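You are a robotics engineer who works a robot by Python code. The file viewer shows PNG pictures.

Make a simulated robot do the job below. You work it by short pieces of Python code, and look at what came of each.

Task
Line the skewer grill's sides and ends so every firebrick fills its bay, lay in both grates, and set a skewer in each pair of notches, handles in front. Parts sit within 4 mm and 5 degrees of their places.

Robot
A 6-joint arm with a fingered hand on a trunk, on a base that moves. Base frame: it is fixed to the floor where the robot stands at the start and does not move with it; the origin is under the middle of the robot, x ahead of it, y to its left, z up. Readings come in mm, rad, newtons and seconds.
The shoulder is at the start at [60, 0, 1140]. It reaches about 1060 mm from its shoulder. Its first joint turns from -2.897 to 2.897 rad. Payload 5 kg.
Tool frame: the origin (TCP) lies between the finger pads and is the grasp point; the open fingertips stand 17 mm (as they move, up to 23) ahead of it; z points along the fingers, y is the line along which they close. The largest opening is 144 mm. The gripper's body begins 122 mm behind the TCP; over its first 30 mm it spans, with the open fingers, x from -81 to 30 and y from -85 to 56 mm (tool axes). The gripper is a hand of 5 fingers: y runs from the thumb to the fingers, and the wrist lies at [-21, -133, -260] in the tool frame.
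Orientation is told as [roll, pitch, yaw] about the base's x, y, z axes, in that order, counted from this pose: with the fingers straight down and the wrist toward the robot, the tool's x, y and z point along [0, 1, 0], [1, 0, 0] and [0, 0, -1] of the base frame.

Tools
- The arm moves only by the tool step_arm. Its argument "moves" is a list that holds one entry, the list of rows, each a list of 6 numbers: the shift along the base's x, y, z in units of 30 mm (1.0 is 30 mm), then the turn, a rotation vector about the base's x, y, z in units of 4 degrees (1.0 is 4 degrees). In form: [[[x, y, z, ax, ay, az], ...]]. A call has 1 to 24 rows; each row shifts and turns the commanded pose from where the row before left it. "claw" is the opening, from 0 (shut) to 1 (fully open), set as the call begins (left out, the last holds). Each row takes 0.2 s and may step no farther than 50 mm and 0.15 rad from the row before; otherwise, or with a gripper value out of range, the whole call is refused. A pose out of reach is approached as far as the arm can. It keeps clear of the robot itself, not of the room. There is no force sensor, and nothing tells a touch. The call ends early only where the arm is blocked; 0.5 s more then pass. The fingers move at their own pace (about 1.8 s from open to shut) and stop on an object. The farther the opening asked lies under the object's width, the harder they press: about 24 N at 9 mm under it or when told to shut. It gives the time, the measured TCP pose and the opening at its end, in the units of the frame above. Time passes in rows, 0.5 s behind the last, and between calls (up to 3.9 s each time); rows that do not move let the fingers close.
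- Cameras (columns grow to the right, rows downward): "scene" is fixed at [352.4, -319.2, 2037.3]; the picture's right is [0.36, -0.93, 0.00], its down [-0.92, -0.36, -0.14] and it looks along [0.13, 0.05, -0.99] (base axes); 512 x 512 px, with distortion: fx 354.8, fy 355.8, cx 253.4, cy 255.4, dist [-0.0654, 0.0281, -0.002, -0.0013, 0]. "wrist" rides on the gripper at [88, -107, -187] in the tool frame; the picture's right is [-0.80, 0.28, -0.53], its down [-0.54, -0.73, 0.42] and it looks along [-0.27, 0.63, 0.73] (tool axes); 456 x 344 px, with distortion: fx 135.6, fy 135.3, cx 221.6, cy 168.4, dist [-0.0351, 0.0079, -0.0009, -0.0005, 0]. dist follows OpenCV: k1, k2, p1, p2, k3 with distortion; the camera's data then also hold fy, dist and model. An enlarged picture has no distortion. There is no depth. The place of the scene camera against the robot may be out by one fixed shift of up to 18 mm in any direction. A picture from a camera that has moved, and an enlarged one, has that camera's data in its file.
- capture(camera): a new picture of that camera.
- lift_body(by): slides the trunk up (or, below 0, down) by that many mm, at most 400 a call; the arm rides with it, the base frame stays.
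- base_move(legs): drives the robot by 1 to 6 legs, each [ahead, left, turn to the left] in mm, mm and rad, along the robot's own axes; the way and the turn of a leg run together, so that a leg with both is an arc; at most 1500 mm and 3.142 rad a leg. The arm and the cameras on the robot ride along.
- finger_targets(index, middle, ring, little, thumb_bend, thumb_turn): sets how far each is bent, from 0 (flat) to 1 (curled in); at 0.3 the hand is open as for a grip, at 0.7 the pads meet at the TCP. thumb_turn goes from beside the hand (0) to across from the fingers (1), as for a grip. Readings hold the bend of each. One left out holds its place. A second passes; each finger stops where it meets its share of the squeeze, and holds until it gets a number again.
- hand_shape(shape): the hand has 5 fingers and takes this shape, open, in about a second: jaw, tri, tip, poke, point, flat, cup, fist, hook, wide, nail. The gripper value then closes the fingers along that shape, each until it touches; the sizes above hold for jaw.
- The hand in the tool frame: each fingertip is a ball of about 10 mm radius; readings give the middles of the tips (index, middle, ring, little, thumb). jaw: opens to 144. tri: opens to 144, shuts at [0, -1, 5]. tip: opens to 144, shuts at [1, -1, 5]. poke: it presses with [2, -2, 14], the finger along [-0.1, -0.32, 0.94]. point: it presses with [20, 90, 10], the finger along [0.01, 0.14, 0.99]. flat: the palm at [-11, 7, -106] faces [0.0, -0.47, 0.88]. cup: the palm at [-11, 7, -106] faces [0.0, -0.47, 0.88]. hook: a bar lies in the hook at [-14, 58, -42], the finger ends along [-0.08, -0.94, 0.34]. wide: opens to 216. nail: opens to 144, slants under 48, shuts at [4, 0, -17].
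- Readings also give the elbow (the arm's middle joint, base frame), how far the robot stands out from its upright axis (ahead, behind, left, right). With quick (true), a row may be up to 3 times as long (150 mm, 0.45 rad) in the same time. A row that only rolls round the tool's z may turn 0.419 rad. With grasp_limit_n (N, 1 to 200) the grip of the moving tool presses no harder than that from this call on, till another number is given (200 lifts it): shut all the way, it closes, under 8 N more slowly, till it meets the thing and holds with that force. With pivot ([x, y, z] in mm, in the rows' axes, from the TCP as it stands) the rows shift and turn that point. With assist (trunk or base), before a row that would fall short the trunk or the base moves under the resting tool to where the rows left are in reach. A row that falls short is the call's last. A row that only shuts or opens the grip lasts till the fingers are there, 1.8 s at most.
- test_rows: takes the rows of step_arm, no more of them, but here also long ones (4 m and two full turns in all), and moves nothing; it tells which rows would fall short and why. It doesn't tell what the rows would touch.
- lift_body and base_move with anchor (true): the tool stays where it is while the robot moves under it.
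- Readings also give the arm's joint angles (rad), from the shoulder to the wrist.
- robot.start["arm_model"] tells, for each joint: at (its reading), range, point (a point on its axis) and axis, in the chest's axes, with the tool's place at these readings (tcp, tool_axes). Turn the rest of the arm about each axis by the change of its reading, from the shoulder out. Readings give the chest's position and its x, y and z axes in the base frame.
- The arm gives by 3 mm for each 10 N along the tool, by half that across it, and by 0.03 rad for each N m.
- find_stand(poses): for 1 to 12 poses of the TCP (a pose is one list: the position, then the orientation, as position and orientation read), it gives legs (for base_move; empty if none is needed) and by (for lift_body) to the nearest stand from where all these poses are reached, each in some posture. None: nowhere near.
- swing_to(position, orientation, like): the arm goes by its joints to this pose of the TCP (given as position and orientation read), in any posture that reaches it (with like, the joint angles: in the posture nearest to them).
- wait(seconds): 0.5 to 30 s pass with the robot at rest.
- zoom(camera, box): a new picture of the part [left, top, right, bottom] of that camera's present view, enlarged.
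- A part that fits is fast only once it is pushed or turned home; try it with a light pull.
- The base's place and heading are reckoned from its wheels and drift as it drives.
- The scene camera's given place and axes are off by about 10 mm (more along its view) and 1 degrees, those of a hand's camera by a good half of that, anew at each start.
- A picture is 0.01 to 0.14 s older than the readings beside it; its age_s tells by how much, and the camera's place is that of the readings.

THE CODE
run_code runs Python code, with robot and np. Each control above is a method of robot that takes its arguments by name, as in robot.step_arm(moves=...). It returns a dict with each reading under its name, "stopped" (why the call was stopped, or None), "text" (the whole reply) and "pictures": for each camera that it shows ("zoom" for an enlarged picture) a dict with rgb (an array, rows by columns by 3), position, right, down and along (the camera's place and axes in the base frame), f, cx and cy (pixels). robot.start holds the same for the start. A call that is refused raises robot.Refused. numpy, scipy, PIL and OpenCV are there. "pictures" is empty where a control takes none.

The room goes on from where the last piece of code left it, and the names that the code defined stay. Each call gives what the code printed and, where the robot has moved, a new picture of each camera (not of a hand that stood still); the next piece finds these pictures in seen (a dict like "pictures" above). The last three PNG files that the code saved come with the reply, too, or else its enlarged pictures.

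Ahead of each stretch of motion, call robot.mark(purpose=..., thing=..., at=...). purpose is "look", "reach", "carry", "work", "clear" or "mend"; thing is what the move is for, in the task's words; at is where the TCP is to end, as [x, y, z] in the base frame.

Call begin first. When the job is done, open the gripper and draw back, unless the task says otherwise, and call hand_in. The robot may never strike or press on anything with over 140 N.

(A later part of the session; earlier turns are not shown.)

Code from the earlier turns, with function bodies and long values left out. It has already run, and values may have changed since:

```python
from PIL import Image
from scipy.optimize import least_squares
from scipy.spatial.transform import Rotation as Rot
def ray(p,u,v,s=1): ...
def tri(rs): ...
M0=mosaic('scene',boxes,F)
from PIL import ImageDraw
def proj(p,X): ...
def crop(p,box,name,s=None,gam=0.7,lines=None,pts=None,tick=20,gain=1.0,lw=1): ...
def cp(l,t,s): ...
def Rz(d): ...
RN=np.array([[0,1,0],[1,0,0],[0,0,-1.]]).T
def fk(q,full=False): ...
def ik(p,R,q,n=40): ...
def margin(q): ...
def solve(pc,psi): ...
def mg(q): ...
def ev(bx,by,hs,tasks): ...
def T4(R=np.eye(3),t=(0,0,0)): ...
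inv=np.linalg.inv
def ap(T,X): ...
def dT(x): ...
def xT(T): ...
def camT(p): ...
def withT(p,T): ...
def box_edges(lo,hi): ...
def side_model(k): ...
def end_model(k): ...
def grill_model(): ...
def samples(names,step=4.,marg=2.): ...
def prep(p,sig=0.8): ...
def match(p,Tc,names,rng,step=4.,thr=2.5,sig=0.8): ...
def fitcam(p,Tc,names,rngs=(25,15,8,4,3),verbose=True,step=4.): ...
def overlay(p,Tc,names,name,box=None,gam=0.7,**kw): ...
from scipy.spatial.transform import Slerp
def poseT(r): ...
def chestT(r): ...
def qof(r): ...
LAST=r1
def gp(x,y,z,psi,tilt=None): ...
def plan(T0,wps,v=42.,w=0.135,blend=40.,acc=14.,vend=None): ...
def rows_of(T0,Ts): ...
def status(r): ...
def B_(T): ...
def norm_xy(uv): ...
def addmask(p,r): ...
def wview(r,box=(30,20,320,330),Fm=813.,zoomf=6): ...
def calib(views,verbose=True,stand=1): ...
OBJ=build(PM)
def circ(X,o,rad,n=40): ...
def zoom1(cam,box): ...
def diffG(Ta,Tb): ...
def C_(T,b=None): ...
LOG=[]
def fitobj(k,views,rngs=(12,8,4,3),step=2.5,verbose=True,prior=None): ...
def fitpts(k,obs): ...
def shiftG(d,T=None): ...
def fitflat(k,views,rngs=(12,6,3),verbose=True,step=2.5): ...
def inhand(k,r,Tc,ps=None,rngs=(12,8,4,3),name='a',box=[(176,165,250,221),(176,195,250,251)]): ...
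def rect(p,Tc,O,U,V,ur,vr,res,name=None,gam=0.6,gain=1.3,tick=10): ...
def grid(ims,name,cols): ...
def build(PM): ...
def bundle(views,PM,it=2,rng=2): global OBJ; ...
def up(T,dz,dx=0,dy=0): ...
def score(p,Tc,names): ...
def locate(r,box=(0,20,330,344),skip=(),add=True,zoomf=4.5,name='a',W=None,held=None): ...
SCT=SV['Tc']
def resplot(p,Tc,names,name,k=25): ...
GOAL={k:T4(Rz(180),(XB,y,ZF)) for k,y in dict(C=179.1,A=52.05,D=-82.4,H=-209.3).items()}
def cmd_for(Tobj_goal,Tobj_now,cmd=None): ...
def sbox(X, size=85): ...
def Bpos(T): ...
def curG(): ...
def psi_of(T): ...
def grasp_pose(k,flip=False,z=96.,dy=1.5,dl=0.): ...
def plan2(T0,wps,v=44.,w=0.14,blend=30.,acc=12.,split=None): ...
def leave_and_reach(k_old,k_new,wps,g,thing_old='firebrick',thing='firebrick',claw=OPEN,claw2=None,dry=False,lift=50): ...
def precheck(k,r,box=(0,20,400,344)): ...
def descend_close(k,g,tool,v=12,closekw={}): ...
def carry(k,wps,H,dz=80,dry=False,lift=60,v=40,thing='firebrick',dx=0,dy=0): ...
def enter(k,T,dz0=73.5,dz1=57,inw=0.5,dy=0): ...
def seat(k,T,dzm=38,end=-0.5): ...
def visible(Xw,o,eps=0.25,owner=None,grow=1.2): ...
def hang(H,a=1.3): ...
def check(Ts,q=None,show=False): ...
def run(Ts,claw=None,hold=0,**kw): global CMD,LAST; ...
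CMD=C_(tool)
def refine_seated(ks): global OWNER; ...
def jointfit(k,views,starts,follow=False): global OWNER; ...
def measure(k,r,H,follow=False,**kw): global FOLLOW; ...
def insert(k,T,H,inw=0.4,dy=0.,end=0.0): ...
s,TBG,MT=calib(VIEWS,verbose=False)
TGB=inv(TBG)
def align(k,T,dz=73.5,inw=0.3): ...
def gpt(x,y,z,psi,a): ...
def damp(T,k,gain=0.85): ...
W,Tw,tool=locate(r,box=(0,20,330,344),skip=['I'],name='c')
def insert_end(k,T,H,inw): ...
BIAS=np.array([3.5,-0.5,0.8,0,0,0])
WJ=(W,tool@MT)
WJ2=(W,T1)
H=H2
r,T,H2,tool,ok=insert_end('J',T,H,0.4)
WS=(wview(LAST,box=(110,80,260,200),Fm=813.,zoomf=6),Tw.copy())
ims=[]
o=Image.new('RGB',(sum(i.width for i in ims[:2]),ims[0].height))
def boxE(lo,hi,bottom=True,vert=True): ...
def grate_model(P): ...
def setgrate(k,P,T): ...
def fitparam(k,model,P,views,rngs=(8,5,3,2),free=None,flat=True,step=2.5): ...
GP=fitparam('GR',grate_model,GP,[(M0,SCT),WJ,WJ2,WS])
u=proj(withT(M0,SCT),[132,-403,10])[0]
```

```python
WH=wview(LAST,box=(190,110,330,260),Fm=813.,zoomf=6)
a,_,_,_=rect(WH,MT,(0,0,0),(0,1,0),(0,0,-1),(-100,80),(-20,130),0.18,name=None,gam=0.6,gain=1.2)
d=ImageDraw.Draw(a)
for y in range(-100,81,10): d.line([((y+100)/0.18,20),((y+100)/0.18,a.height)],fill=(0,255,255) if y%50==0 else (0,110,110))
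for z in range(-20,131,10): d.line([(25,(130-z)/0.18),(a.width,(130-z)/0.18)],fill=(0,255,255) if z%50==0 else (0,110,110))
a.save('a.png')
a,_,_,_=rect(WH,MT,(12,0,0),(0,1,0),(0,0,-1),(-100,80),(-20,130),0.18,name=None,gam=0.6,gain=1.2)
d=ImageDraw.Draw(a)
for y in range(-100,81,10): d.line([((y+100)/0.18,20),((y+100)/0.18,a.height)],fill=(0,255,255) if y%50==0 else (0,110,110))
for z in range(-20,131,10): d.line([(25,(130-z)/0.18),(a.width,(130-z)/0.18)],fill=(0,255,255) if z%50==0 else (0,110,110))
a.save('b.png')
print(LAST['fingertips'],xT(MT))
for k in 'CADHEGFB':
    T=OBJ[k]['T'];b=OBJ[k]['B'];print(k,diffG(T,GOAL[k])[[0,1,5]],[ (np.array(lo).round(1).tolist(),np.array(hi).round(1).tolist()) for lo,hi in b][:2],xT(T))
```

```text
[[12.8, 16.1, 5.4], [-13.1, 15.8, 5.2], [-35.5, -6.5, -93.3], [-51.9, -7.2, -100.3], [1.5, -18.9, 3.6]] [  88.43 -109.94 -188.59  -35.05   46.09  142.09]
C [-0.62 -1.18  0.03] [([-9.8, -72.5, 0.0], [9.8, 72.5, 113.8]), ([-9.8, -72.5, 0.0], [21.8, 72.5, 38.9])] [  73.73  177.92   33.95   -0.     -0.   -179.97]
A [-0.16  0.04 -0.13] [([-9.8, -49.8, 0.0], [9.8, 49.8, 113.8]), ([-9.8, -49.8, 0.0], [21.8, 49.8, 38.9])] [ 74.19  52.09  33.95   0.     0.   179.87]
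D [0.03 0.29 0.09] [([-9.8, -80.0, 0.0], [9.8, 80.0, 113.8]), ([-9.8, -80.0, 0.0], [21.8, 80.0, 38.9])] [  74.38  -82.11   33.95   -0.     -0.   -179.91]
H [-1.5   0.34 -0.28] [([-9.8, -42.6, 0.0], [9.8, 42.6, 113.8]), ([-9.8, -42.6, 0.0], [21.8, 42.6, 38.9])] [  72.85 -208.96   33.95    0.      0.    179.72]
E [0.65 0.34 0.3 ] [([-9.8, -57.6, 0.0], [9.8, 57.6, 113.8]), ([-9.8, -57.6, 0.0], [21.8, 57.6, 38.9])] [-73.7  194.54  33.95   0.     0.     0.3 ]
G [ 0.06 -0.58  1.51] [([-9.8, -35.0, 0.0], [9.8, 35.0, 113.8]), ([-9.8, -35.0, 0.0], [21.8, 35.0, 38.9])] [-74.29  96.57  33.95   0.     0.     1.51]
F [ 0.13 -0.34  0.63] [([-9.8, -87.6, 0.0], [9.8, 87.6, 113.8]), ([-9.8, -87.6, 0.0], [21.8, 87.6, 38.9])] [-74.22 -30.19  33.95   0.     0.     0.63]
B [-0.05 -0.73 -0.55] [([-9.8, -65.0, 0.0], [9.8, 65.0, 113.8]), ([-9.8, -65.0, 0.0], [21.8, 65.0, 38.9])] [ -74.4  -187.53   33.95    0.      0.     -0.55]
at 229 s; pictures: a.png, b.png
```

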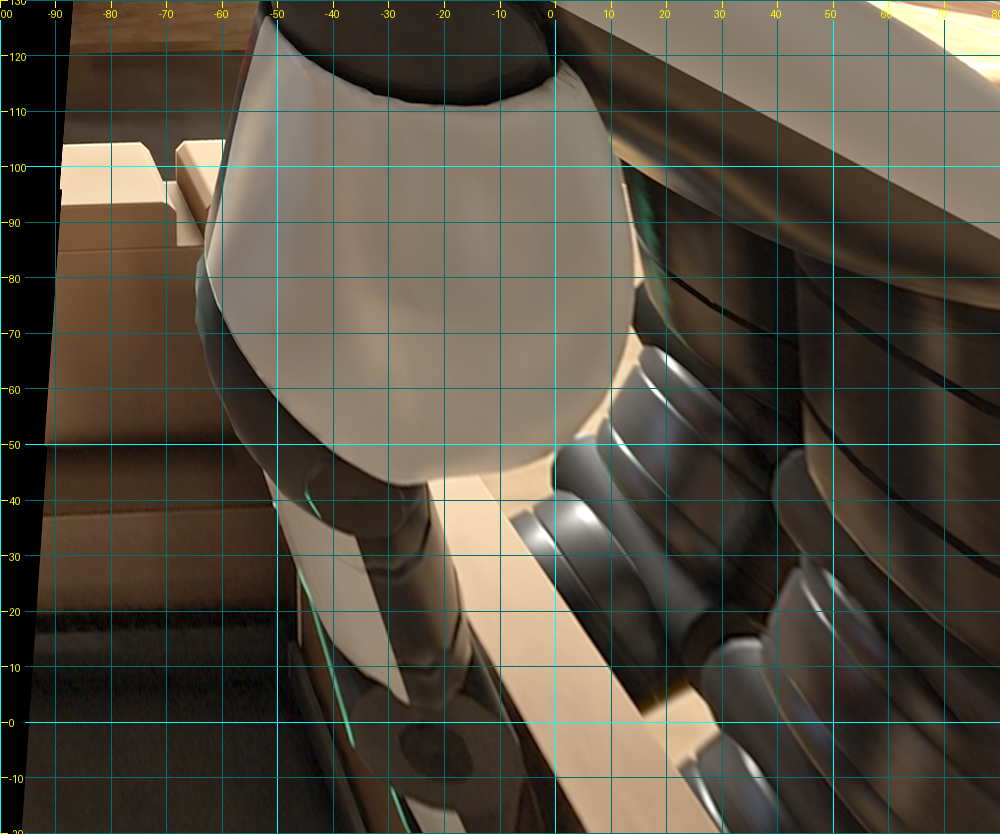

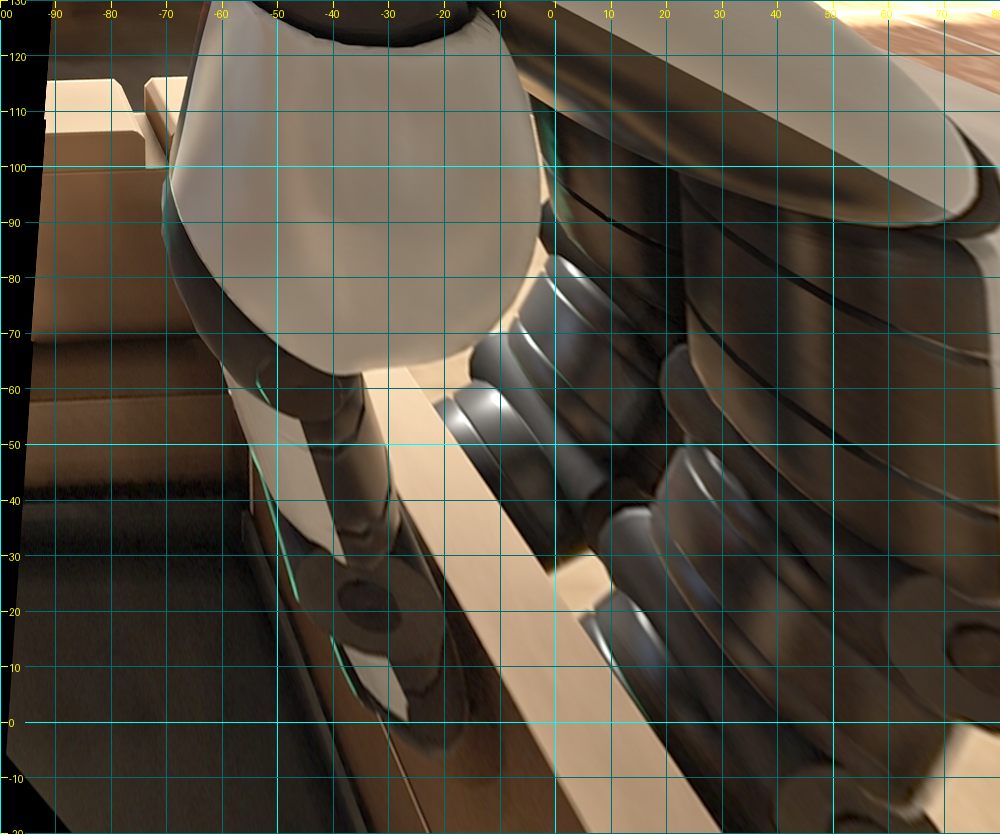

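```python
setgrate('GL',GP,T4(Rz(0),(261,261,0)))
im,_,_,_=rect(M0,SCT,(0,0,8),(1,0,0),(0,1,0),(180,360),(110,400),0.33,name='a',gam=0.5,gain=1.5,tick=20)
q0=qof(LAST);print(q0)
for a in (-6,-3,0,3,6):
    print('tilt',a)
    t=(a,0,0)
    pth=plan(CMD,[shiftG((0,0,70)),C_(gp(100,-370,190,-30)),C_(gp(133,-403,90,0,t)),C_(gp(133,-403,30,0,t))]);q,_=check(pth);print(q)
    p2=plan(pth[-1],[C_(gp(133,-403,200,0,t)),C_(gp(0,-116,200,0,t)),C_(gp(0,-116,103,0,t))]);q,_=check(p2,q);print(q)
    p3=plan(p2[-1],[C_(gp(0,-116,200,0,t)),C_(gp(261,261,200,0,t)),C_(gp(261,261,30,0,t))]);q,_=check(p3,q);print(q)
    p4=plan(p3[-1],[C_(gp(261,261,200,0,t)),C_(gp(0,116,200,0,t)),C_(gp(0,116,103,0,t))]);q,_=check(p4,q);print(q)
```

```text
[ 0.56  0.23  2.15 -1.16  0.95  1.74]
tilt -6
rows 18 ikerr 0.0001 elbow 1.63..2.16 J5 -1.16..1.13 J6 0.37..1.04 J7 -2.04..1.74 maxstep 0.46 
[ 1.12  0.77  1.63  1.13  0.62 -2.04]
rows 17 ikerr 0.0002 elbow 1.62..2.55 J5 0.73..1.93 J6 0.34..0.75 J7 -2.46..-1.54 maxstep 0.39 
[ 0.76  0.03  2.55  1.93  0.38 -2.46]
rows 20 ikerr 0.0002 elbow 1.58..2.55 J5 -1.46..1.93 J6 0.14..0.50 J7 -2.46..1.60 maxstep 0.55 
[-0.12  0.79  1.59 -1.46  0.35  1.6 ]
rows 16 ikerr 0.0001 elbow 1.58..2.57 J5 -2.22..-0.89 J6 0.29..0.50 J7 0.91..2.35 maxstep 0.49 LIMIT
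[-0.05  0.01  2.57 -2.22  0.34  2.35]
tilt -3
rows 18 ikerr 0.0002 elbow 1.60..2.16 J5 -1.16..0.99 J6 0.37..1.04 J7 -1.89..1.74 maxstep 0.46 
[ 1.1   0.77  1.6   0.99  0.6  -1.89]
rows 17 ikerr 0.0001 elbow 1.57..2.51 J5 0.60..1.73 J6 0.31..0.78 J7 -2.22..-1.33 maxstep 0.37 
[ 0.74  0.04  2.51  1.73  0.31 -2.22]
rows 20 ikerr 0.0002 elbow 1.52..2.51 J5 -1.18..1.73 J6 0.23..0.56 J7 -2.22..1.32 maxstep 0.38 
[-0.11  0.8   1.54 -1.18  0.36  1.32]
rows 16 ikerr 0.0001 elbow 1.52..2.54 J5 -1.98..-0.75 J6 0.26..0.56 J7 0.75..2.13 maxstep 0.46 
[-0.03  0.02  2.54 -1.98  0.28  2.13]
tilt 0
rows 18 ikerr 0.0001 elbow 1.56..2.16 J5 -1.16..0.84 J6 0.37..1.04 J7 -1.73..1.74 maxstep 0.45 
[ 1.08  0.78  1.56  0.84  0.6  -1.73]
rows 17 ikerr 0.0002 elbow 1.53..2.48 J5 0.49..1.46 J6 0.27..0.81 J7 -1.91..-1.15 maxstep 0.31 
[ 0.72  0.04  2.48  1.46  0.27 -1.91]
rows 20 ikerr 0.0002 elbow 1.46..2.48 J5 -0.94..1.46 J6 0.27..0.63 J7 -1.91..1.05 maxstep 0.32 
[-0.1   0.81  1.49 -0.94  0.39  1.05]
rows 16 ikerr 0.0000 elbow 1.47..2.50 J5 -1.64..-0.65 J6 0.23..0.63 J7 0.61..1.80 maxstep 0.36 
[-0.02  0.03  2.5  -1.64  0.23  1.8 ]
tilt 3
rows 18 ikerr 0.0001 elbow 1.52..2.16 J5 -1.16..0.69 J6 0.37..1.04 J7 -1.59..1.74 maxstep 0.45 
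[ 1.07  0.79  1.52  0.69  0.62 -1.59]
rows 17 ikerr 0.0002 elbow 1.48..2.44 J5 0.38..1.12 J6 0.26..0.85 J7 -1.59..-1.01 maxstep 0.24 
[ 0.71  0.06  2.44  1.12  0.26 -1.57]
rows 20 ikerr 0.0001 elbow 1.40..2.44 J5 -0.75..1.12 J6 0.26..0.71 J7 -1.57..0.83 maxstep 0.24 
[-0.09  0.83  1.44 -0.75  0.45  0.83]
rows 16 ikerr 0.0000 elbow 1.40..2.46 J5 -1.24..-0.58 J6 0.22..0.71 J7 0.50..1.40 maxstep 0.28 
[-0.    0.04  2.46 -1.24  0.22  1.4 ]
tilt 6
rows 18 ikerr 0.0002 elbow 1.47..2.16 J5 -1.16..0.55 J6 0.37..1.04 J7 -1.45..1.74 maxstep 0.44 
[ 1.05  0.8   1.47  0.55  0.65 -1.45]
rows 17 ikerr 0.0001 elbow 1.43..2.40 J5 0.27..0.80 J6 0.28..0.90 J7 -1.45..-0.90 maxstep 0.17 
[ 0.69  0.07  2.4   0.8   0.28 -1.25]
rows 20 ikerr 0.0001 elbow 1.33..2.40 J5 -0.62..0.80 J6 0.28..0.79 J7 -1.25..0.66 maxstep 0.20 
[-0.08  0.86  1.38 -0.62  0.52  0.66]
rows 16 ikerr 0.0002 elbow 1.34..2.42 J5 -0.89..-0.52 J6 0.25..0.79 J7 0.40..1.02 maxstep 0.19 
[ 0.01  0.06  2.42 -0.89  0.25  1.02]
at 229 s; pictures: a.png
```

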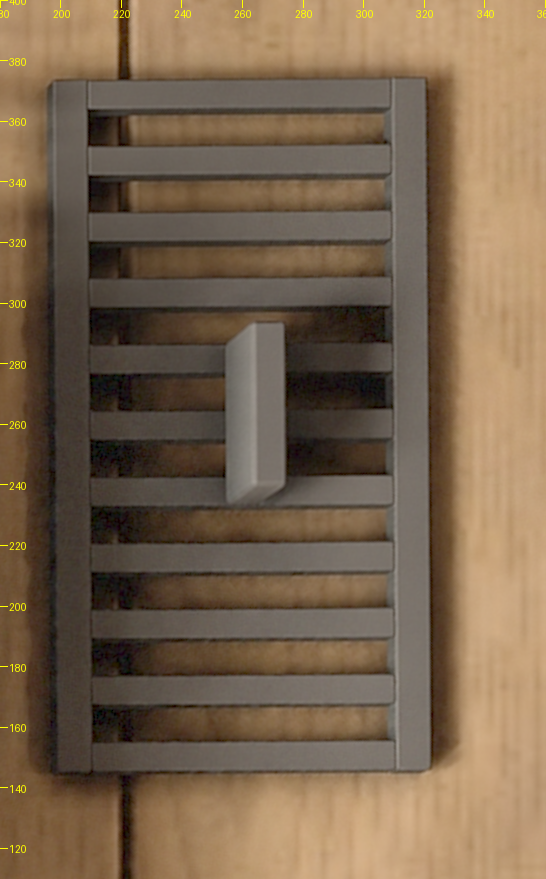

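```python
OBJ['GL']['T']=T4(Rz(0.3),(259.5,259.5,0));fitflat('GL',[(M0,SCT)],rngs=(6,3,2))
GOAL['GR']=T4(np.eye(3),(-0.3,-115.8,72.9));GOAL['GL']=T4(np.eye(3),(0,115.8,72.9))
def grate_grasp(k,z=29.,dy=0.5):
    T=OBJ[k]['T'];th=np.degrees(np.arctan2(T[1,0],T[0,0]));c=T[:3,3]+Rz(th)@[dy,0,0];return gp(c[0],c[1],z,th)
g=grate_grasp('GR');print(xT(g))
BIAS[:3]=[2.5,-0.3,0.8]
wps=[gp(30,-290,195,-68),gp(105,-375,170,-22),gp(131,-402,115,-1),up(g,42)]
leave_and_reach('J','GR',wps,g,thing='grate',dry=True,lift=55)
```

```text
fitflat GL [1167] med 0.2 in 0.99 moved [0.06 0.41 0.12] at [259.56 259.91   0.     0.     0.     0.42]
[ 133.49 -403.49   29.    127.23  127.33    0.  ]
rows 20 ikerr 0.0002 elbow 1.56..2.16 J5 -1.16..0.73 J6 0.33..1.04 J7 -1.64..1.74 maxstep 0.51 
rows 4 ikerr 0.0000 elbow 1.55..1.56 J5 0.73..0.84 J6 0.60..0.65 J7 -1.73..-1.64 maxstep 0.03 
[4, 16]
at 229 s; pictures: none, as the robot has not moved
```

```python
for wps in ([gp(70,-340,195,-78),gp(130,-400,185,-45),gp(133,-403,130,-8),up(g,42)],
            [gp(80,-345,200,-70),gp(140,-410,190,-35),gp(135,-405,120,-4),up(g,42)],
            [gp(90,-355,195,-75),gp(135,-405,160,-45),up(g,42)]):
    leave_and_reach('J','GR',wps,g,thing='grate',dry=True,lift=55)
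print(max(np.abs(np.diff(np.array([l[1]['joint_angles'] if 'joint_angles' in l[1] else np.zeros(6) for l in LOG]),axis=0)).max(),0))
print([ (len(l[0]['moves'][0]), round(l[1]['t']-LOG[i-1][1]['t'],1)) for i,l in enumerate(LOG) if i>0][-30:])
```

```text
rows 20 ikerr 0.0001 elbow 1.56..2.16 J5 -1.16..0.73 J6 0.39..1.04 J7 -1.64..1.74 maxstep 0.42 
rows 4 ikerr 0.0000 elbow 1.55..1.56 J5 0.73..0.84 J6 0.60..0.65 J7 -1.73..-1.64 maxstep 0.03 
[4, 16]
rows 20 ikerr 0.0002 elbow 1.56..2.16 J5 -1.16..0.73 J6 0.45..1.04 J7 -1.64..1.74 maxstep 0.40 
rows 4 ikerr 0.0000 elbow 1.55..1.56 J5 0.73..0.84 J6 0.60..0.65 J7 -1.73..-1.64 maxstep 0.03 
[4, 16]
rows 20 ikerr 0.0002 elbow 1.56..2.16 J5 -1.16..0.73 J6 0.33..1.04 J7 -1.64..1.74 maxstep 0.48 
rows 4 ikerr 0.0000 elbow 1.55..1.56 J5 0.73..0.84 J6 0.60..0.65 J7 -1.73..-1.64 maxstep 0.03 
[4, 16]
0.0
[(6, 1.6), (1, 2.1), (15, 4.1), (6, 1.5), (8, 1.9), (5, 2.6), (18, 4.1), (5, 1.5), (1, 2.1), (19, 4.8), (7, 2.0), (5, 1.3), (8, 2.1), (5, 2.6), (18, 4.7), (5, 1.4), (1, 1.9), (21, 5.2), (1, 0.6), (4, 1.2), (9, 2.1), (5, 2.7), (21, 4.7), (5, 2.2), (1, 0.4), (1, 2.1), (16, 3.6), (3, 1.7), (4, 1.1), (9, 2.2)]
at 229 s; pictures: none, as the robot has not moved
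```

```python
def plan3(T0,wps,v=44.,w=0.14,blend=25.,acc=12.,split=None,qmax=0.27,q=None,vend=None):
    Ts=[T0]+list(wps);ps=np.array([T[:3,3] for T in Ts]);Rs=Rot.from_matrix([T[:3,:3] for T in Ts])
    ang=(Rs[1:]*Rs[:-1].inv()).magnitude();ln=np.maximum(np.maximum(np.linalg.norm(np.diff(ps,axis=0),axis=1),ang*v/w),1e-3);S=np.r_[0,np.cumsum(ln)]
    s=np.linspace(0,S[-1],max(int(S[-1]),20)+1);pp=np.stack([np.interp(s,S,ps[:,i]) for i in range(3)],1);qq=Slerp(S,Rs)(np.clip(s,0,S[-1])).as_quat()
    for i in range(1,len(qq)):
        if qq[i]@qq[i-1]<0:qq[i]*=-1
    A=np.c_[pp,qq];B=A.copy();n=len(s);hb=int(blend)
    for i in range(n):
        h=min(hb,i,n-1-i);B[i]=A[i-h:i+h+1].mean(0)
    toT=lambda c:T4(Rot.from_quat(c[3:]).as_matrix(),c[:3])
    q=qof(LAST) if q is None else q;Ci=inv(chestT(LAST));idx=np.unique(np.linspace(0,n-1,max(3,n//12)).astype(int));Q=[]
    for i in idx:
        Tc=Ci@toT(B[i]);q,e=ik(Tc[:3,3],Tc[:3,:3],q);Q.append(q)
    dq=np.abs(np.diff(Q,axis=0)).max(1)/np.diff(s[idx]);vl=np.minimum(v,qmax/np.maximum(np.interp(s,(s[idx][1:]+s[idx][:-1])/2,dq),1e-6))
    def piece(a,b):
        u=np.linspace(a,b,max(int(b-a),20)+1);vv=np.minimum(np.interp(u,s,vl),np.sqrt(2*acc*np.minimum(u-a+0.5,b-u+0.5)));du=u[1]-u[0]
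        for i in range(1,len(u)): vv[i]=min(vv[i],np.sqrt(vv[i-1]**2+2*acc*du))
        for i in range(len(u)-2,-1,-1): vv[i]=min(vv[i],np.sqrt(vv[i+1]**2+2*acc*du))
        tt=np.r_[0,np.cumsum(np.diff(u)/((vv[1:]+vv[:-1])/2))];N=max(1,int(np.ceil(tt[-1])))
        si=np.interp(np.linspace(0,tt[-1],N+1)[1:],tt,u);return [toT(c) for c in np.stack([np.interp(si,s,B[:,i]) for i in range(7)],1)]
    if split is None:
        o=[piece(0,S[-1])]
        if len(o[0])<=24: return o
        o=[piece(0,S[-1]/2),piece(S[-1]/2,S[-1])]
    else:
        c=S[split];o=[piece(0,c),piece(c,S[-1])]
        while len(o[1])>24: c+=20;o=[piece(0,c),piece(c,S[-1])]
    assert max(map(len,o))<=24,list(map(len,o));return o
plan2_old=plan2;plan2=plan3
wps=[gp(70,-340,195,-75),gp(132,-402,180,-40),gp(133,-403,120,-5),up(g,42)]
leave_and_reach('J','GR',wps,g,thing='grate',dry=True,lift=55)
r=leave_and_reach('J','GR',wps,g,thing='grate',lift=55)
tool=precheck('GR',r)
print(diffG(grate_grasp('GR'),tool))
```

```text
rows 22 ikerr 0.0002 elbow 1.56..2.16 J5 -1.16..0.73 J6 0.40..1.04 J7 -1.64..1.74 maxstep 0.27 
rows 4 ikerr 0.0000 elbow 1.55..1.56 J5 0.73..0.84 J6 0.60..0.65 J7 -1.73..-1.64 maxstep 0.03 
[4, 18]
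rows 22 ikerr 0.0002 elbow 1.56..2.16 J5 -1.16..0.73 J6 0.40..1.04 J7 -1.64..1.74 maxstep 0.27 
rows 4 ikerr 0.0000 elbow 1.55..1.56 J5 0.73..0.84 J6 0.60..0.65 J7 -1.73..-1.64 maxstep 0.03 
[4, 18]
t 231.2 stop None G [   4.17 -247.26  171.72] psi -88.7 err [ 2.46 -1.11 -0.99  0.3  -0.27  0.22] gap 48.6 trunk 76.0
t 235.3 stop None G [ 135.09 -404.86   69.7 ] psi 0.0 err [ 3.34 -2.9  -0.49  0.24  0.65 -0.02] gap 48.6 trunk 76.0
[(242, [135.3, -405.6, 71.6]), (242, [135.3, -405.6, 71.6]), (180, [135.1, -408.8, 71.6]), (230, [135.9, -405.5, 71.5]), (183, [136.5, -406.6, 70.6])]
fitcam n 332 med 0.25 in 0.88
tool [ 135.29 -405.57   71.59] cam-read [ 0.2  -0.71  1.88  0.04 -0.02  0.01] cam-cmd [ 4.3  -2.38  1.39  0.07  0.67 -0.01]
fitflat GR [748, 829] med 0.63 in 0.73 moved [ 0.44 -0.5  -0.05] at [ 133.43 -403.99    0.      0.      0.     -0.  ]
[ -1.36   1.58 -42.59  -0.07  -0.67  -0.03]
at 235 s; pictures: scene, wrist, a.png, b.png
```

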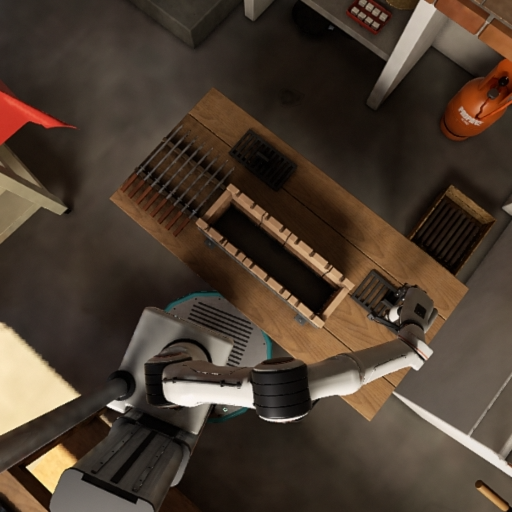

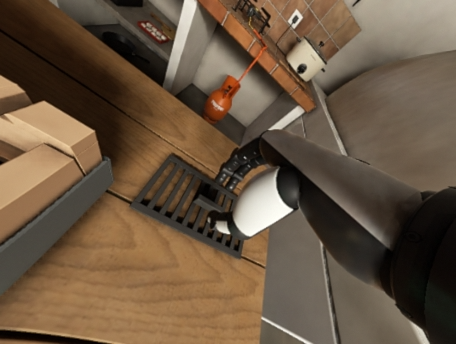

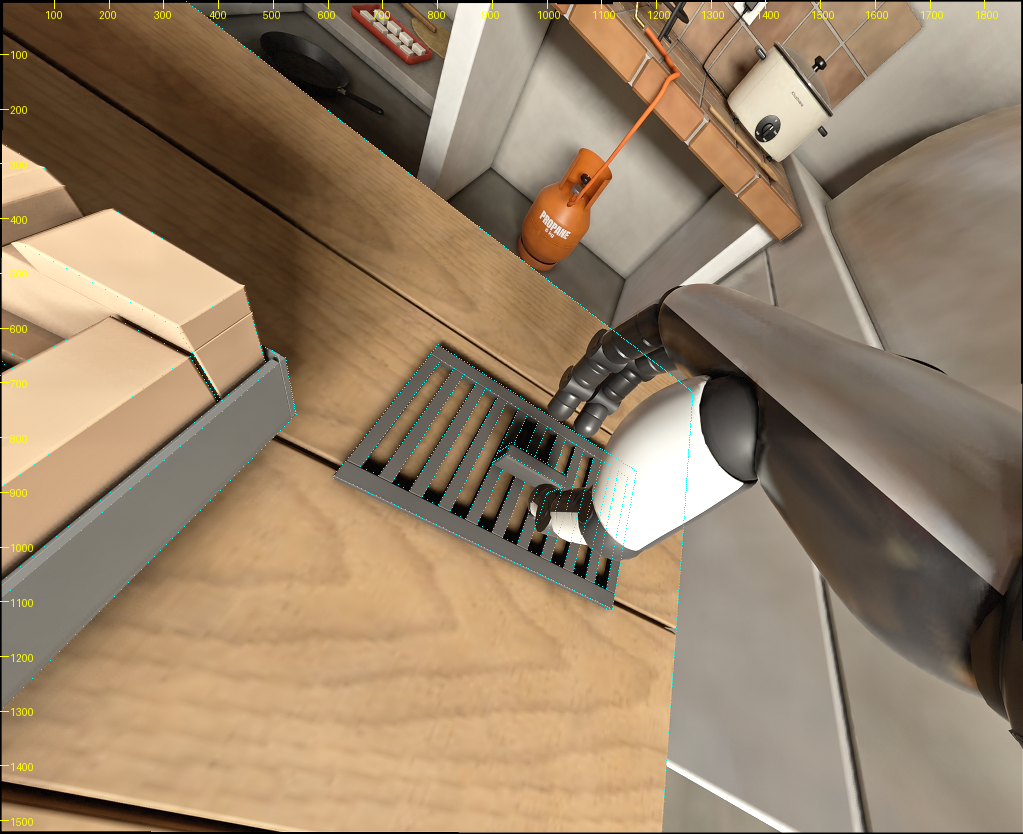

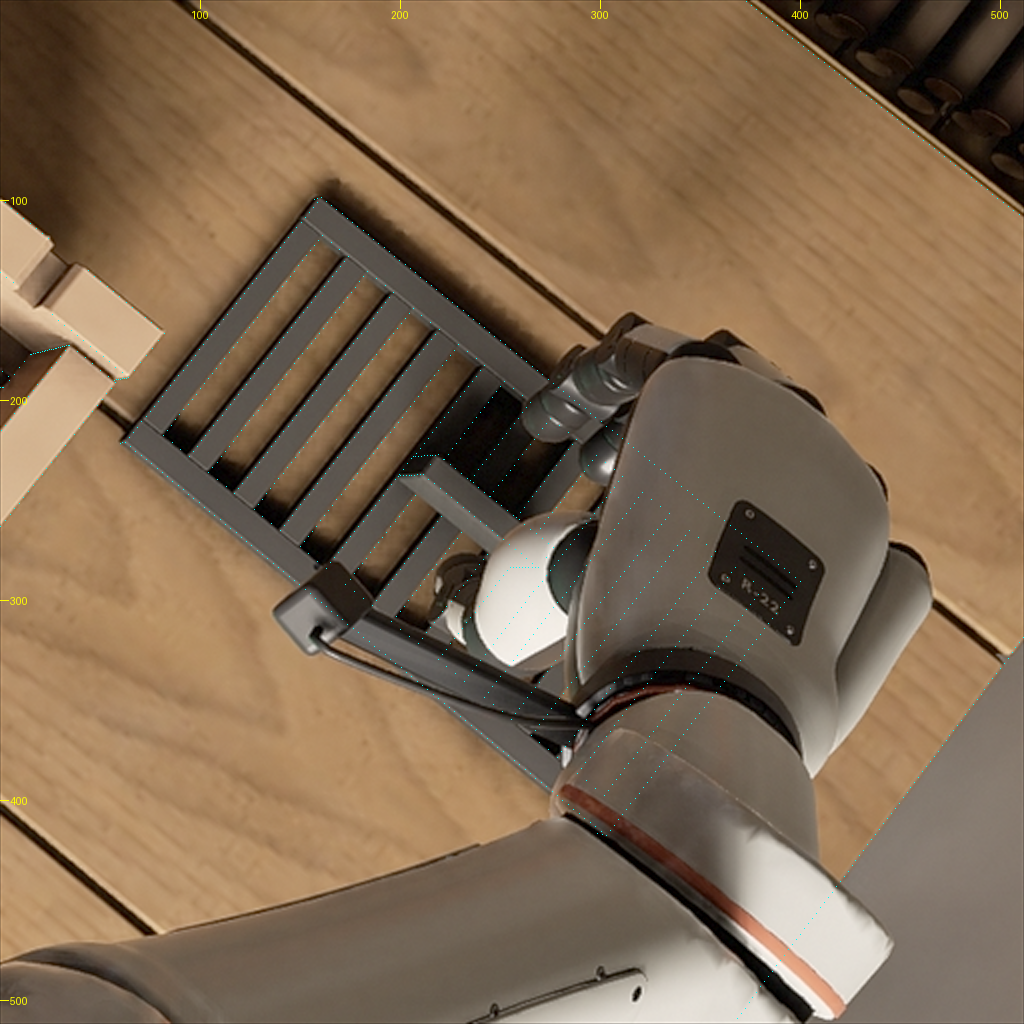

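```python
OBJ['GR']['T']=T4(Rz(0.04),(132.99,-403.49,0))
W=wview(r,box=(100,100,310,280),Fm=813.,zoomf=6)
Tw=fitcam(W,tool@MT,['GR'],rngs=(6,4,3,2),step=2.5);tool2=Tw@inv(MT);print(diffG(tool2,tool))
ps=zoom1('scene',sbox(ap(tool,[0,0,-50]),60))
crop(ps,(0,0,ps['rgb'].shape[1],ps['rgb'].shape[0]),'a',gain=1.8,tick=20)
u=proj(withT(W,MT),[10,30,-30])[0];print(u);crop(W,(u[0]-250,u[1]-200,u[0]+250,u[1]+400),'b',gain=1.5,tick=50)
```

```text
fitcam n 762 med 0.2 in 0.9
[-0.91  0.8   0.82  0.06 -0.35  0.08]
[821.53 456.89]
at 235 s; pictures: a.png, b.png
```

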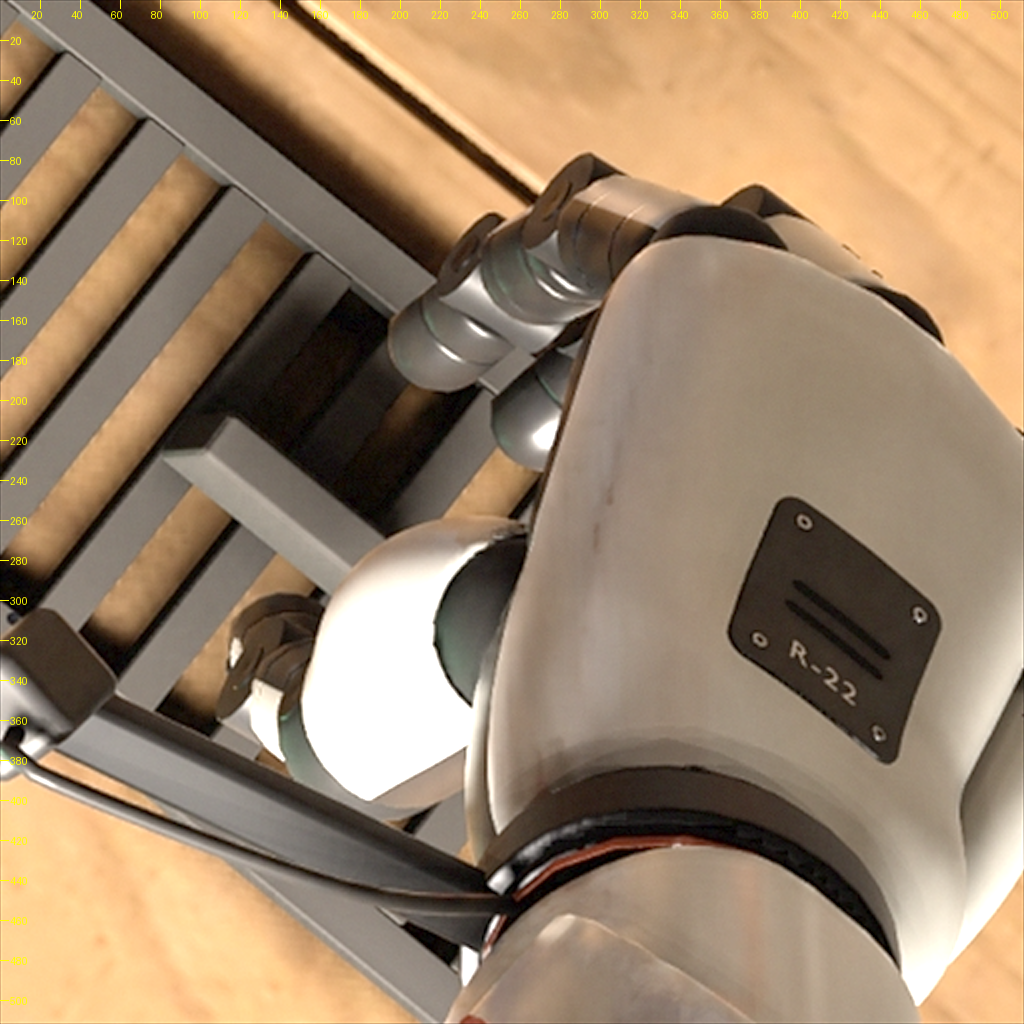

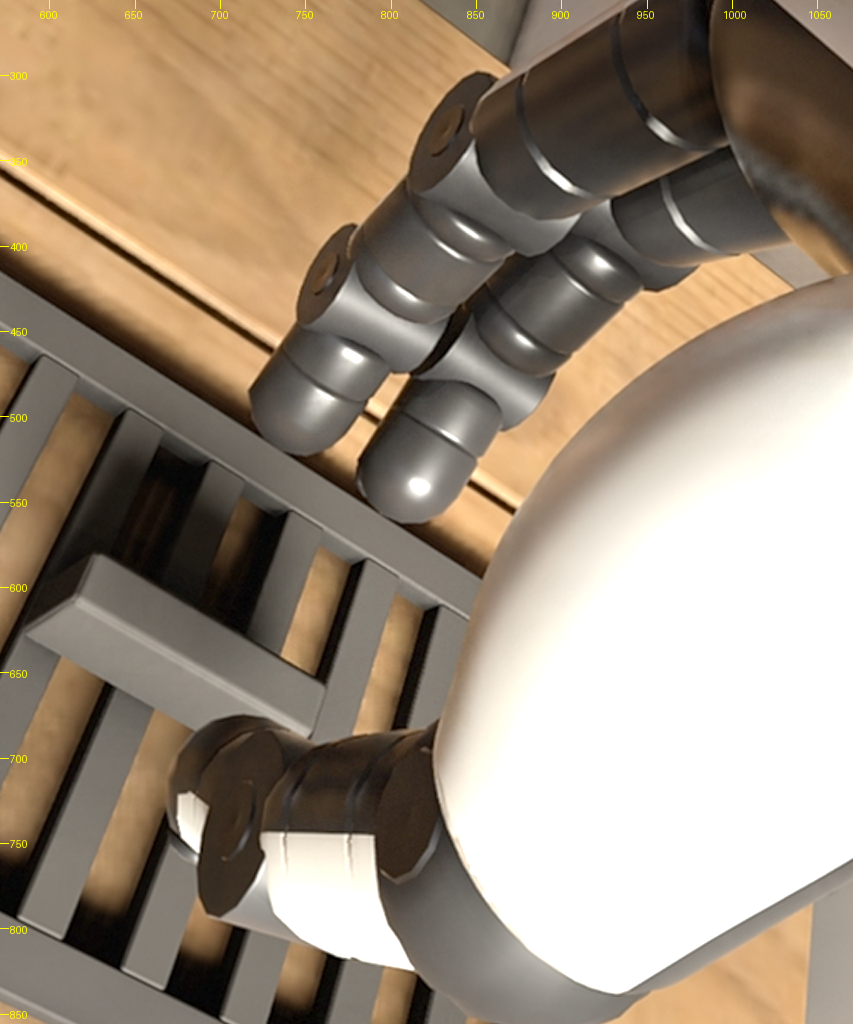

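```python
tool=tool2@dT(0.3*xT(inv(tool2)@tool))
cw=withT({a:W[a] for a in('f','cx','cy')},MT);cs=withT({a:ps[a] for a in('f','cx','cy')},inv(tool)@SCT);c=cp(571,256,1024/600)
for n,a,b in [('PIP',(557,200),(448,130)),('PIPout',(588,153),(478,72)),('DIP',(463,257),(325,273)),('IP',(238,690),(237,822))]:
    print(n,tri([ray(cs,*a,s=2),ray(cw,*c(*b))]))
print(r['fingertips'])
```

```text
PIP (array([ 27.39,  53.35, -48.59]), [np.float64(0.22002645975245755), np.float64(0.22002645975248347)])
PIPout (array([ 29.01,  62.44, -54.2 ]), [np.float64(0.9645794410922347), np.float64(0.9645794410922701)])
DIP (array([ 25.31,  43.63, -14.4 ]), [np.float64(0.0269281046756313), np.float64(0.026928104675604806)])
IP (array([ 15.06, -54.65, -31.84]), [np.float64(1.609522801573643), np.float64(1.6095228015736107)])
[[13.2, 33.7, 4.6], [-12.6, 34.7, 5.8], [-35.4, -10.8, -77.5], [-53.1, -12.2, -88.2], [-0.4, -34.6, 3.8]]
at 235 s; pictures: none, as the robot has not moved
```

```python
g=grate_grasp('GR',z=28.5,dy=0.5)
def descend_close2(k,g,tool,v=12,claw=None,closekw={},tol=4.5):
    tg=g.copy();tg[:2,3]=tool[:2,3]+0.75*(g[:2,3]-tool[:2,3])
    r=run(plan(CMD,[cmd_for(tg,tool)],v=v,acc=6),claw=claw)
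    W=wview(r,box=(110,110,300,270),Fm=610.,zoomf=4.5);Tw=fitcam(W,TGB@poseT(r)@MT,[k],rngs=(10,6,4,3,2),step=2.5);t2=Tw@inv(MT)
    e=diffG(t2,g);print('at grasp',e,'read',diffG(TGB@poseT(r),g))
    if np.abs(e[:3]).max()>tol or np.abs(e[3:]).max()>1.5: print('NOT closing');overlay(W,Tw,list(OBJ),'a',gain=1.3);return r,None
    r=run([],claw=0,hold=1,**closekw);print(np.array(r['fingertips'])[[0,1,4]].tolist())
    W=wview(r,box=(110,110,300,270),Fm=610.,zoomf=4.5);Tw=fitcam(W,Tw,[k],rngs=(10,6,4,3,2),step=2.5);H=MT@inv(Tw)@OBJ[k]['T'];overlay(W,Tw,[k],'a',gain=1.3)
    print('in hand',xT(H@T4(RN.T)));return r,H
r,H=descend_close2('GR',g,tool,claw=0.24)
if H is not None: carry('GR',[gp(130,-395,185,0),gp(60,-270,200,0),gp(0,-125,195,0)],H,dz=84,dry=True,lift=60,thing='grate',dy=2)
```

```text
t 236.9 stop None G [ 131.68 -403.66   27.11] psi -0.0 err [ 0.94 -2.02  0.6   0.23  0.44 -0.03] gap 32.4 trunk 76.0
fitcam n 608 med 0.15 in 0.89
at grasp [-1.35  1.05  1.66  0.13 -0.21  0.09] read [-1.81 -0.17 -1.39 -0.03  0.07 -0.08]
t 238.6 stop None G [ 132.44 -403.72   26.71] psi -0.2 err [ 1.64 -2.32  0.2   0.25  0.32 -0.15] gap 5.6 trunk 76.0
[[14.1, 13.4, 5.9], [-11.3, 13.1, 4.7], [-0.3, -13.7, 3.6]]
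fitcam n 604 med 0.15 in 0.91
in hand [-0.92 -0.13 30.08  0.39 -0.17 -0.07]
rows 16 ikerr 0.0000 elbow 1.55..2.42 J5 0.51..0.85 J6 0.41..0.79 J7 -1.74..-1.12 maxstep 0.13 
rows 9 ikerr 0.0000 elbow 2.42..2.48 J5 0.63..1.48 J6 0.27..0.41 J7 -1.93..-1.12 maxstep 0.12 
[16]
clearance (np.float64(8.3), 'F', 15)
not moved
at 239 s; pictures: scene, wrist, a.png
```

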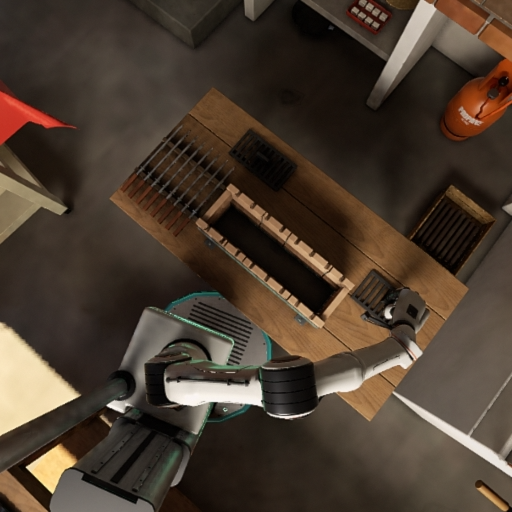

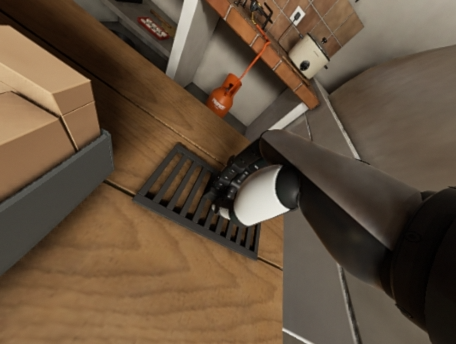

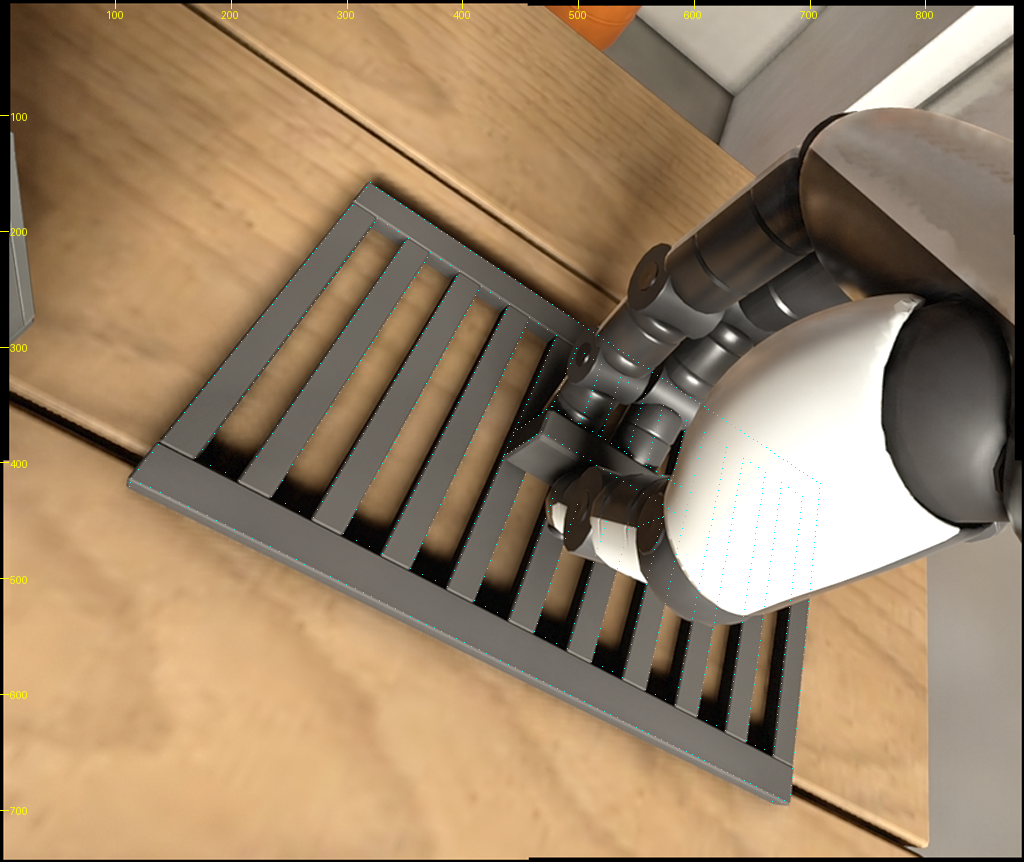

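```python
def inhand(k,r,H,box=(110,110,300,270),name='a'):
    W=wview(r,box=box,Fm=610.,zoomf=4.5);T0=OBJ[k]['T'].copy();tl=TGB@poseT(r);OBJ[k]['T']=tl@H
    fitobj(k,[(W,tl@MT)],rngs=(10,6,4,3,2));H2=inv(tl)@OBJ[k]['T'];print('in hand',xT(H2@T4(RN.T)))
    if name: overlay(W,tl@MT,[k],name,gain=1.3)
    return H2
robot.mark(purpose='carry',thing='grate',at=Bpos(GOAL['GR']@inv(H)))
r=run(plan(CMD,[shiftG((0,0,30))],v=14,acc=7))
H2=inhand('GR',r,H)
```

```text
t 239.8 stop None G [ 131.95 -401.58   56.11] psi -0.0 err [ 1.87 -0.14 -0.4   0.26  0.37 -0.03] gap 5.0 trunk 76.0
fitobj GR [647] med 0.38 in 0.83 moved [-1.23  0.62  0.31  1.2   1.68  3.66] sd [0.14 0.09 0.25 0.2  0.29 0.07]
in hand [-0.31 -1.36 29.76  2.08  1.04 -3.72]
at 240 s; pictures: scene, wrist, a.png
```

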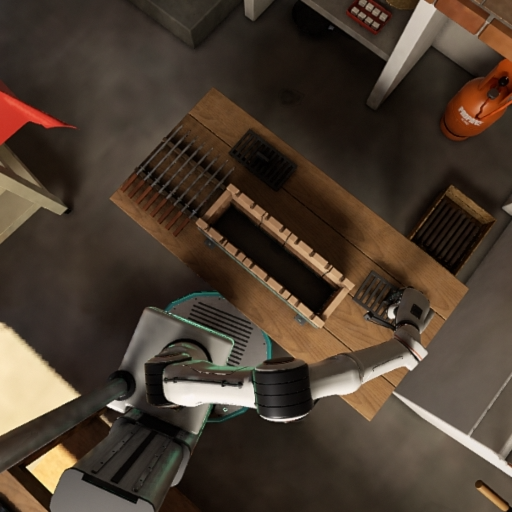

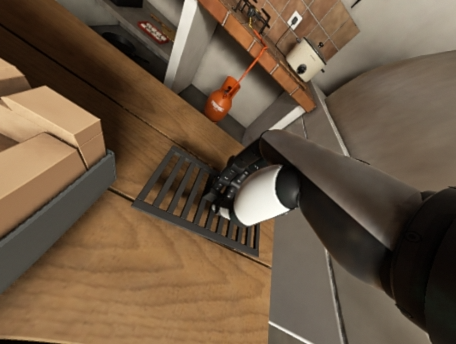

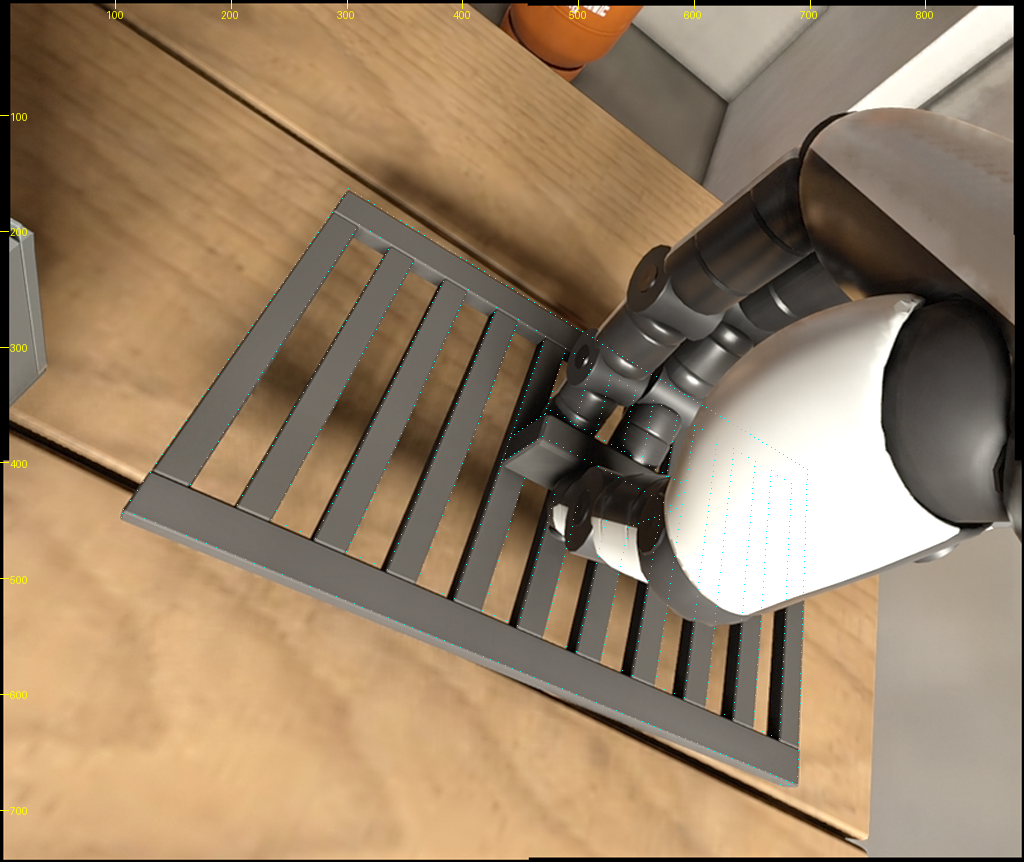

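```python
print(r['fingertips'])
H=H2
def measure_g(k,r,H,box=(0,20,330,344),name='a',prior=None):
    global Tw,W
    OBJ[k]['T']=TGB@poseT(r)@H
    W=wview(r,box=box,Fm=610.,zoomf=4.5)
    tl=TGB@poseT(r);fitobj(k,[(W,tl@MT)],rngs=(8,5,3,2),verbose=False);H2=inv(tl)@OBJ[k]['T']
    W,Tw,tool=locate(r,W=W,skip=[k],name=None);OBJ[k]['T']=tool@H2
    fitobj(k,[(W,Tw)],rngs=(2,1.5));T=OBJ[k]['T'].copy();H2=inv(tool)@T
    print('in hand',xT(H2@T4(RN.T)),'TO GOAL',diffG(T,GOAL[k]))
    if name: overlay(W,Tw,list(OBJ),name,gain=1.2)
    return T,H2,tool
wps=[gp(130,-398,200,-1),gp(60,-270,212,-2),up(GOAL['GR'],98,0,-10)@inv(H)]
r=carry('GR',wps,H,dz=86,lift=40,v=34,thing='grate',dy=2)
T,H2,tool=measure_g('GR',r,H)
```

```text
[[13.9, 12.1, 6.7], [-11.6, 14.6, 4.5], [-36.0, -5.7, -93.7], [-52.2, -7.5, -99.6], [-0.3, -13.7, 3.6]]
rows 17 ikerr 0.0000 elbow 1.55..2.46 J5 0.48..0.77 J6 0.31..0.80 J7 -1.67..-0.98 maxstep 0.11 
rows 9 ikerr 0.0000 elbow 2.46..2.52 J5 0.60..1.86 J6 0.20..0.31 J7 -2.22..-0.98 maxstep 0.19 
[17]
clearance (np.float64(10.3), 'B', 16)
t 243.7 stop None G [   0.56 -113.42  187.57] psi -3.5 err [ 2.65 -1.66 -0.31  0.15  0.31  0.17] gap 5.8 trunk 76.0
[(1248, [2.1, -113.6, 189.4]), (1248, [2.1, -113.6, 189.4]), (782, [3.7, -115.1, 186.0]), (1248, [2.1, -113.6, 189.4]), (1248, [2.1, -113.6, 189.4])]
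fitcam n 1658 med 0.24 in 0.94
tool [   2.14 -113.63  189.38] cam-read [ 1.58 -0.21  1.81 -0.01  0.03 -0.04] cam-cmd [ 4.62 -0.93  1.5   0.03  0.37  0.12]
fitobj GR [627] med 0.34 in 0.86 moved [ 0.01 -0.04 -0.05 -0.04 -0.05 -0.01] sd [0.19 0.09 0.25 0.22 0.27 0.08]
in hand [-0.7  -1.3  30.63  1.62  0.18  0.16] TO GOAL [ 1.99  0.98 85.84 -0.79 -0.1  -3.77]
at 244 s; pictures: scene, wrist, a.png
```

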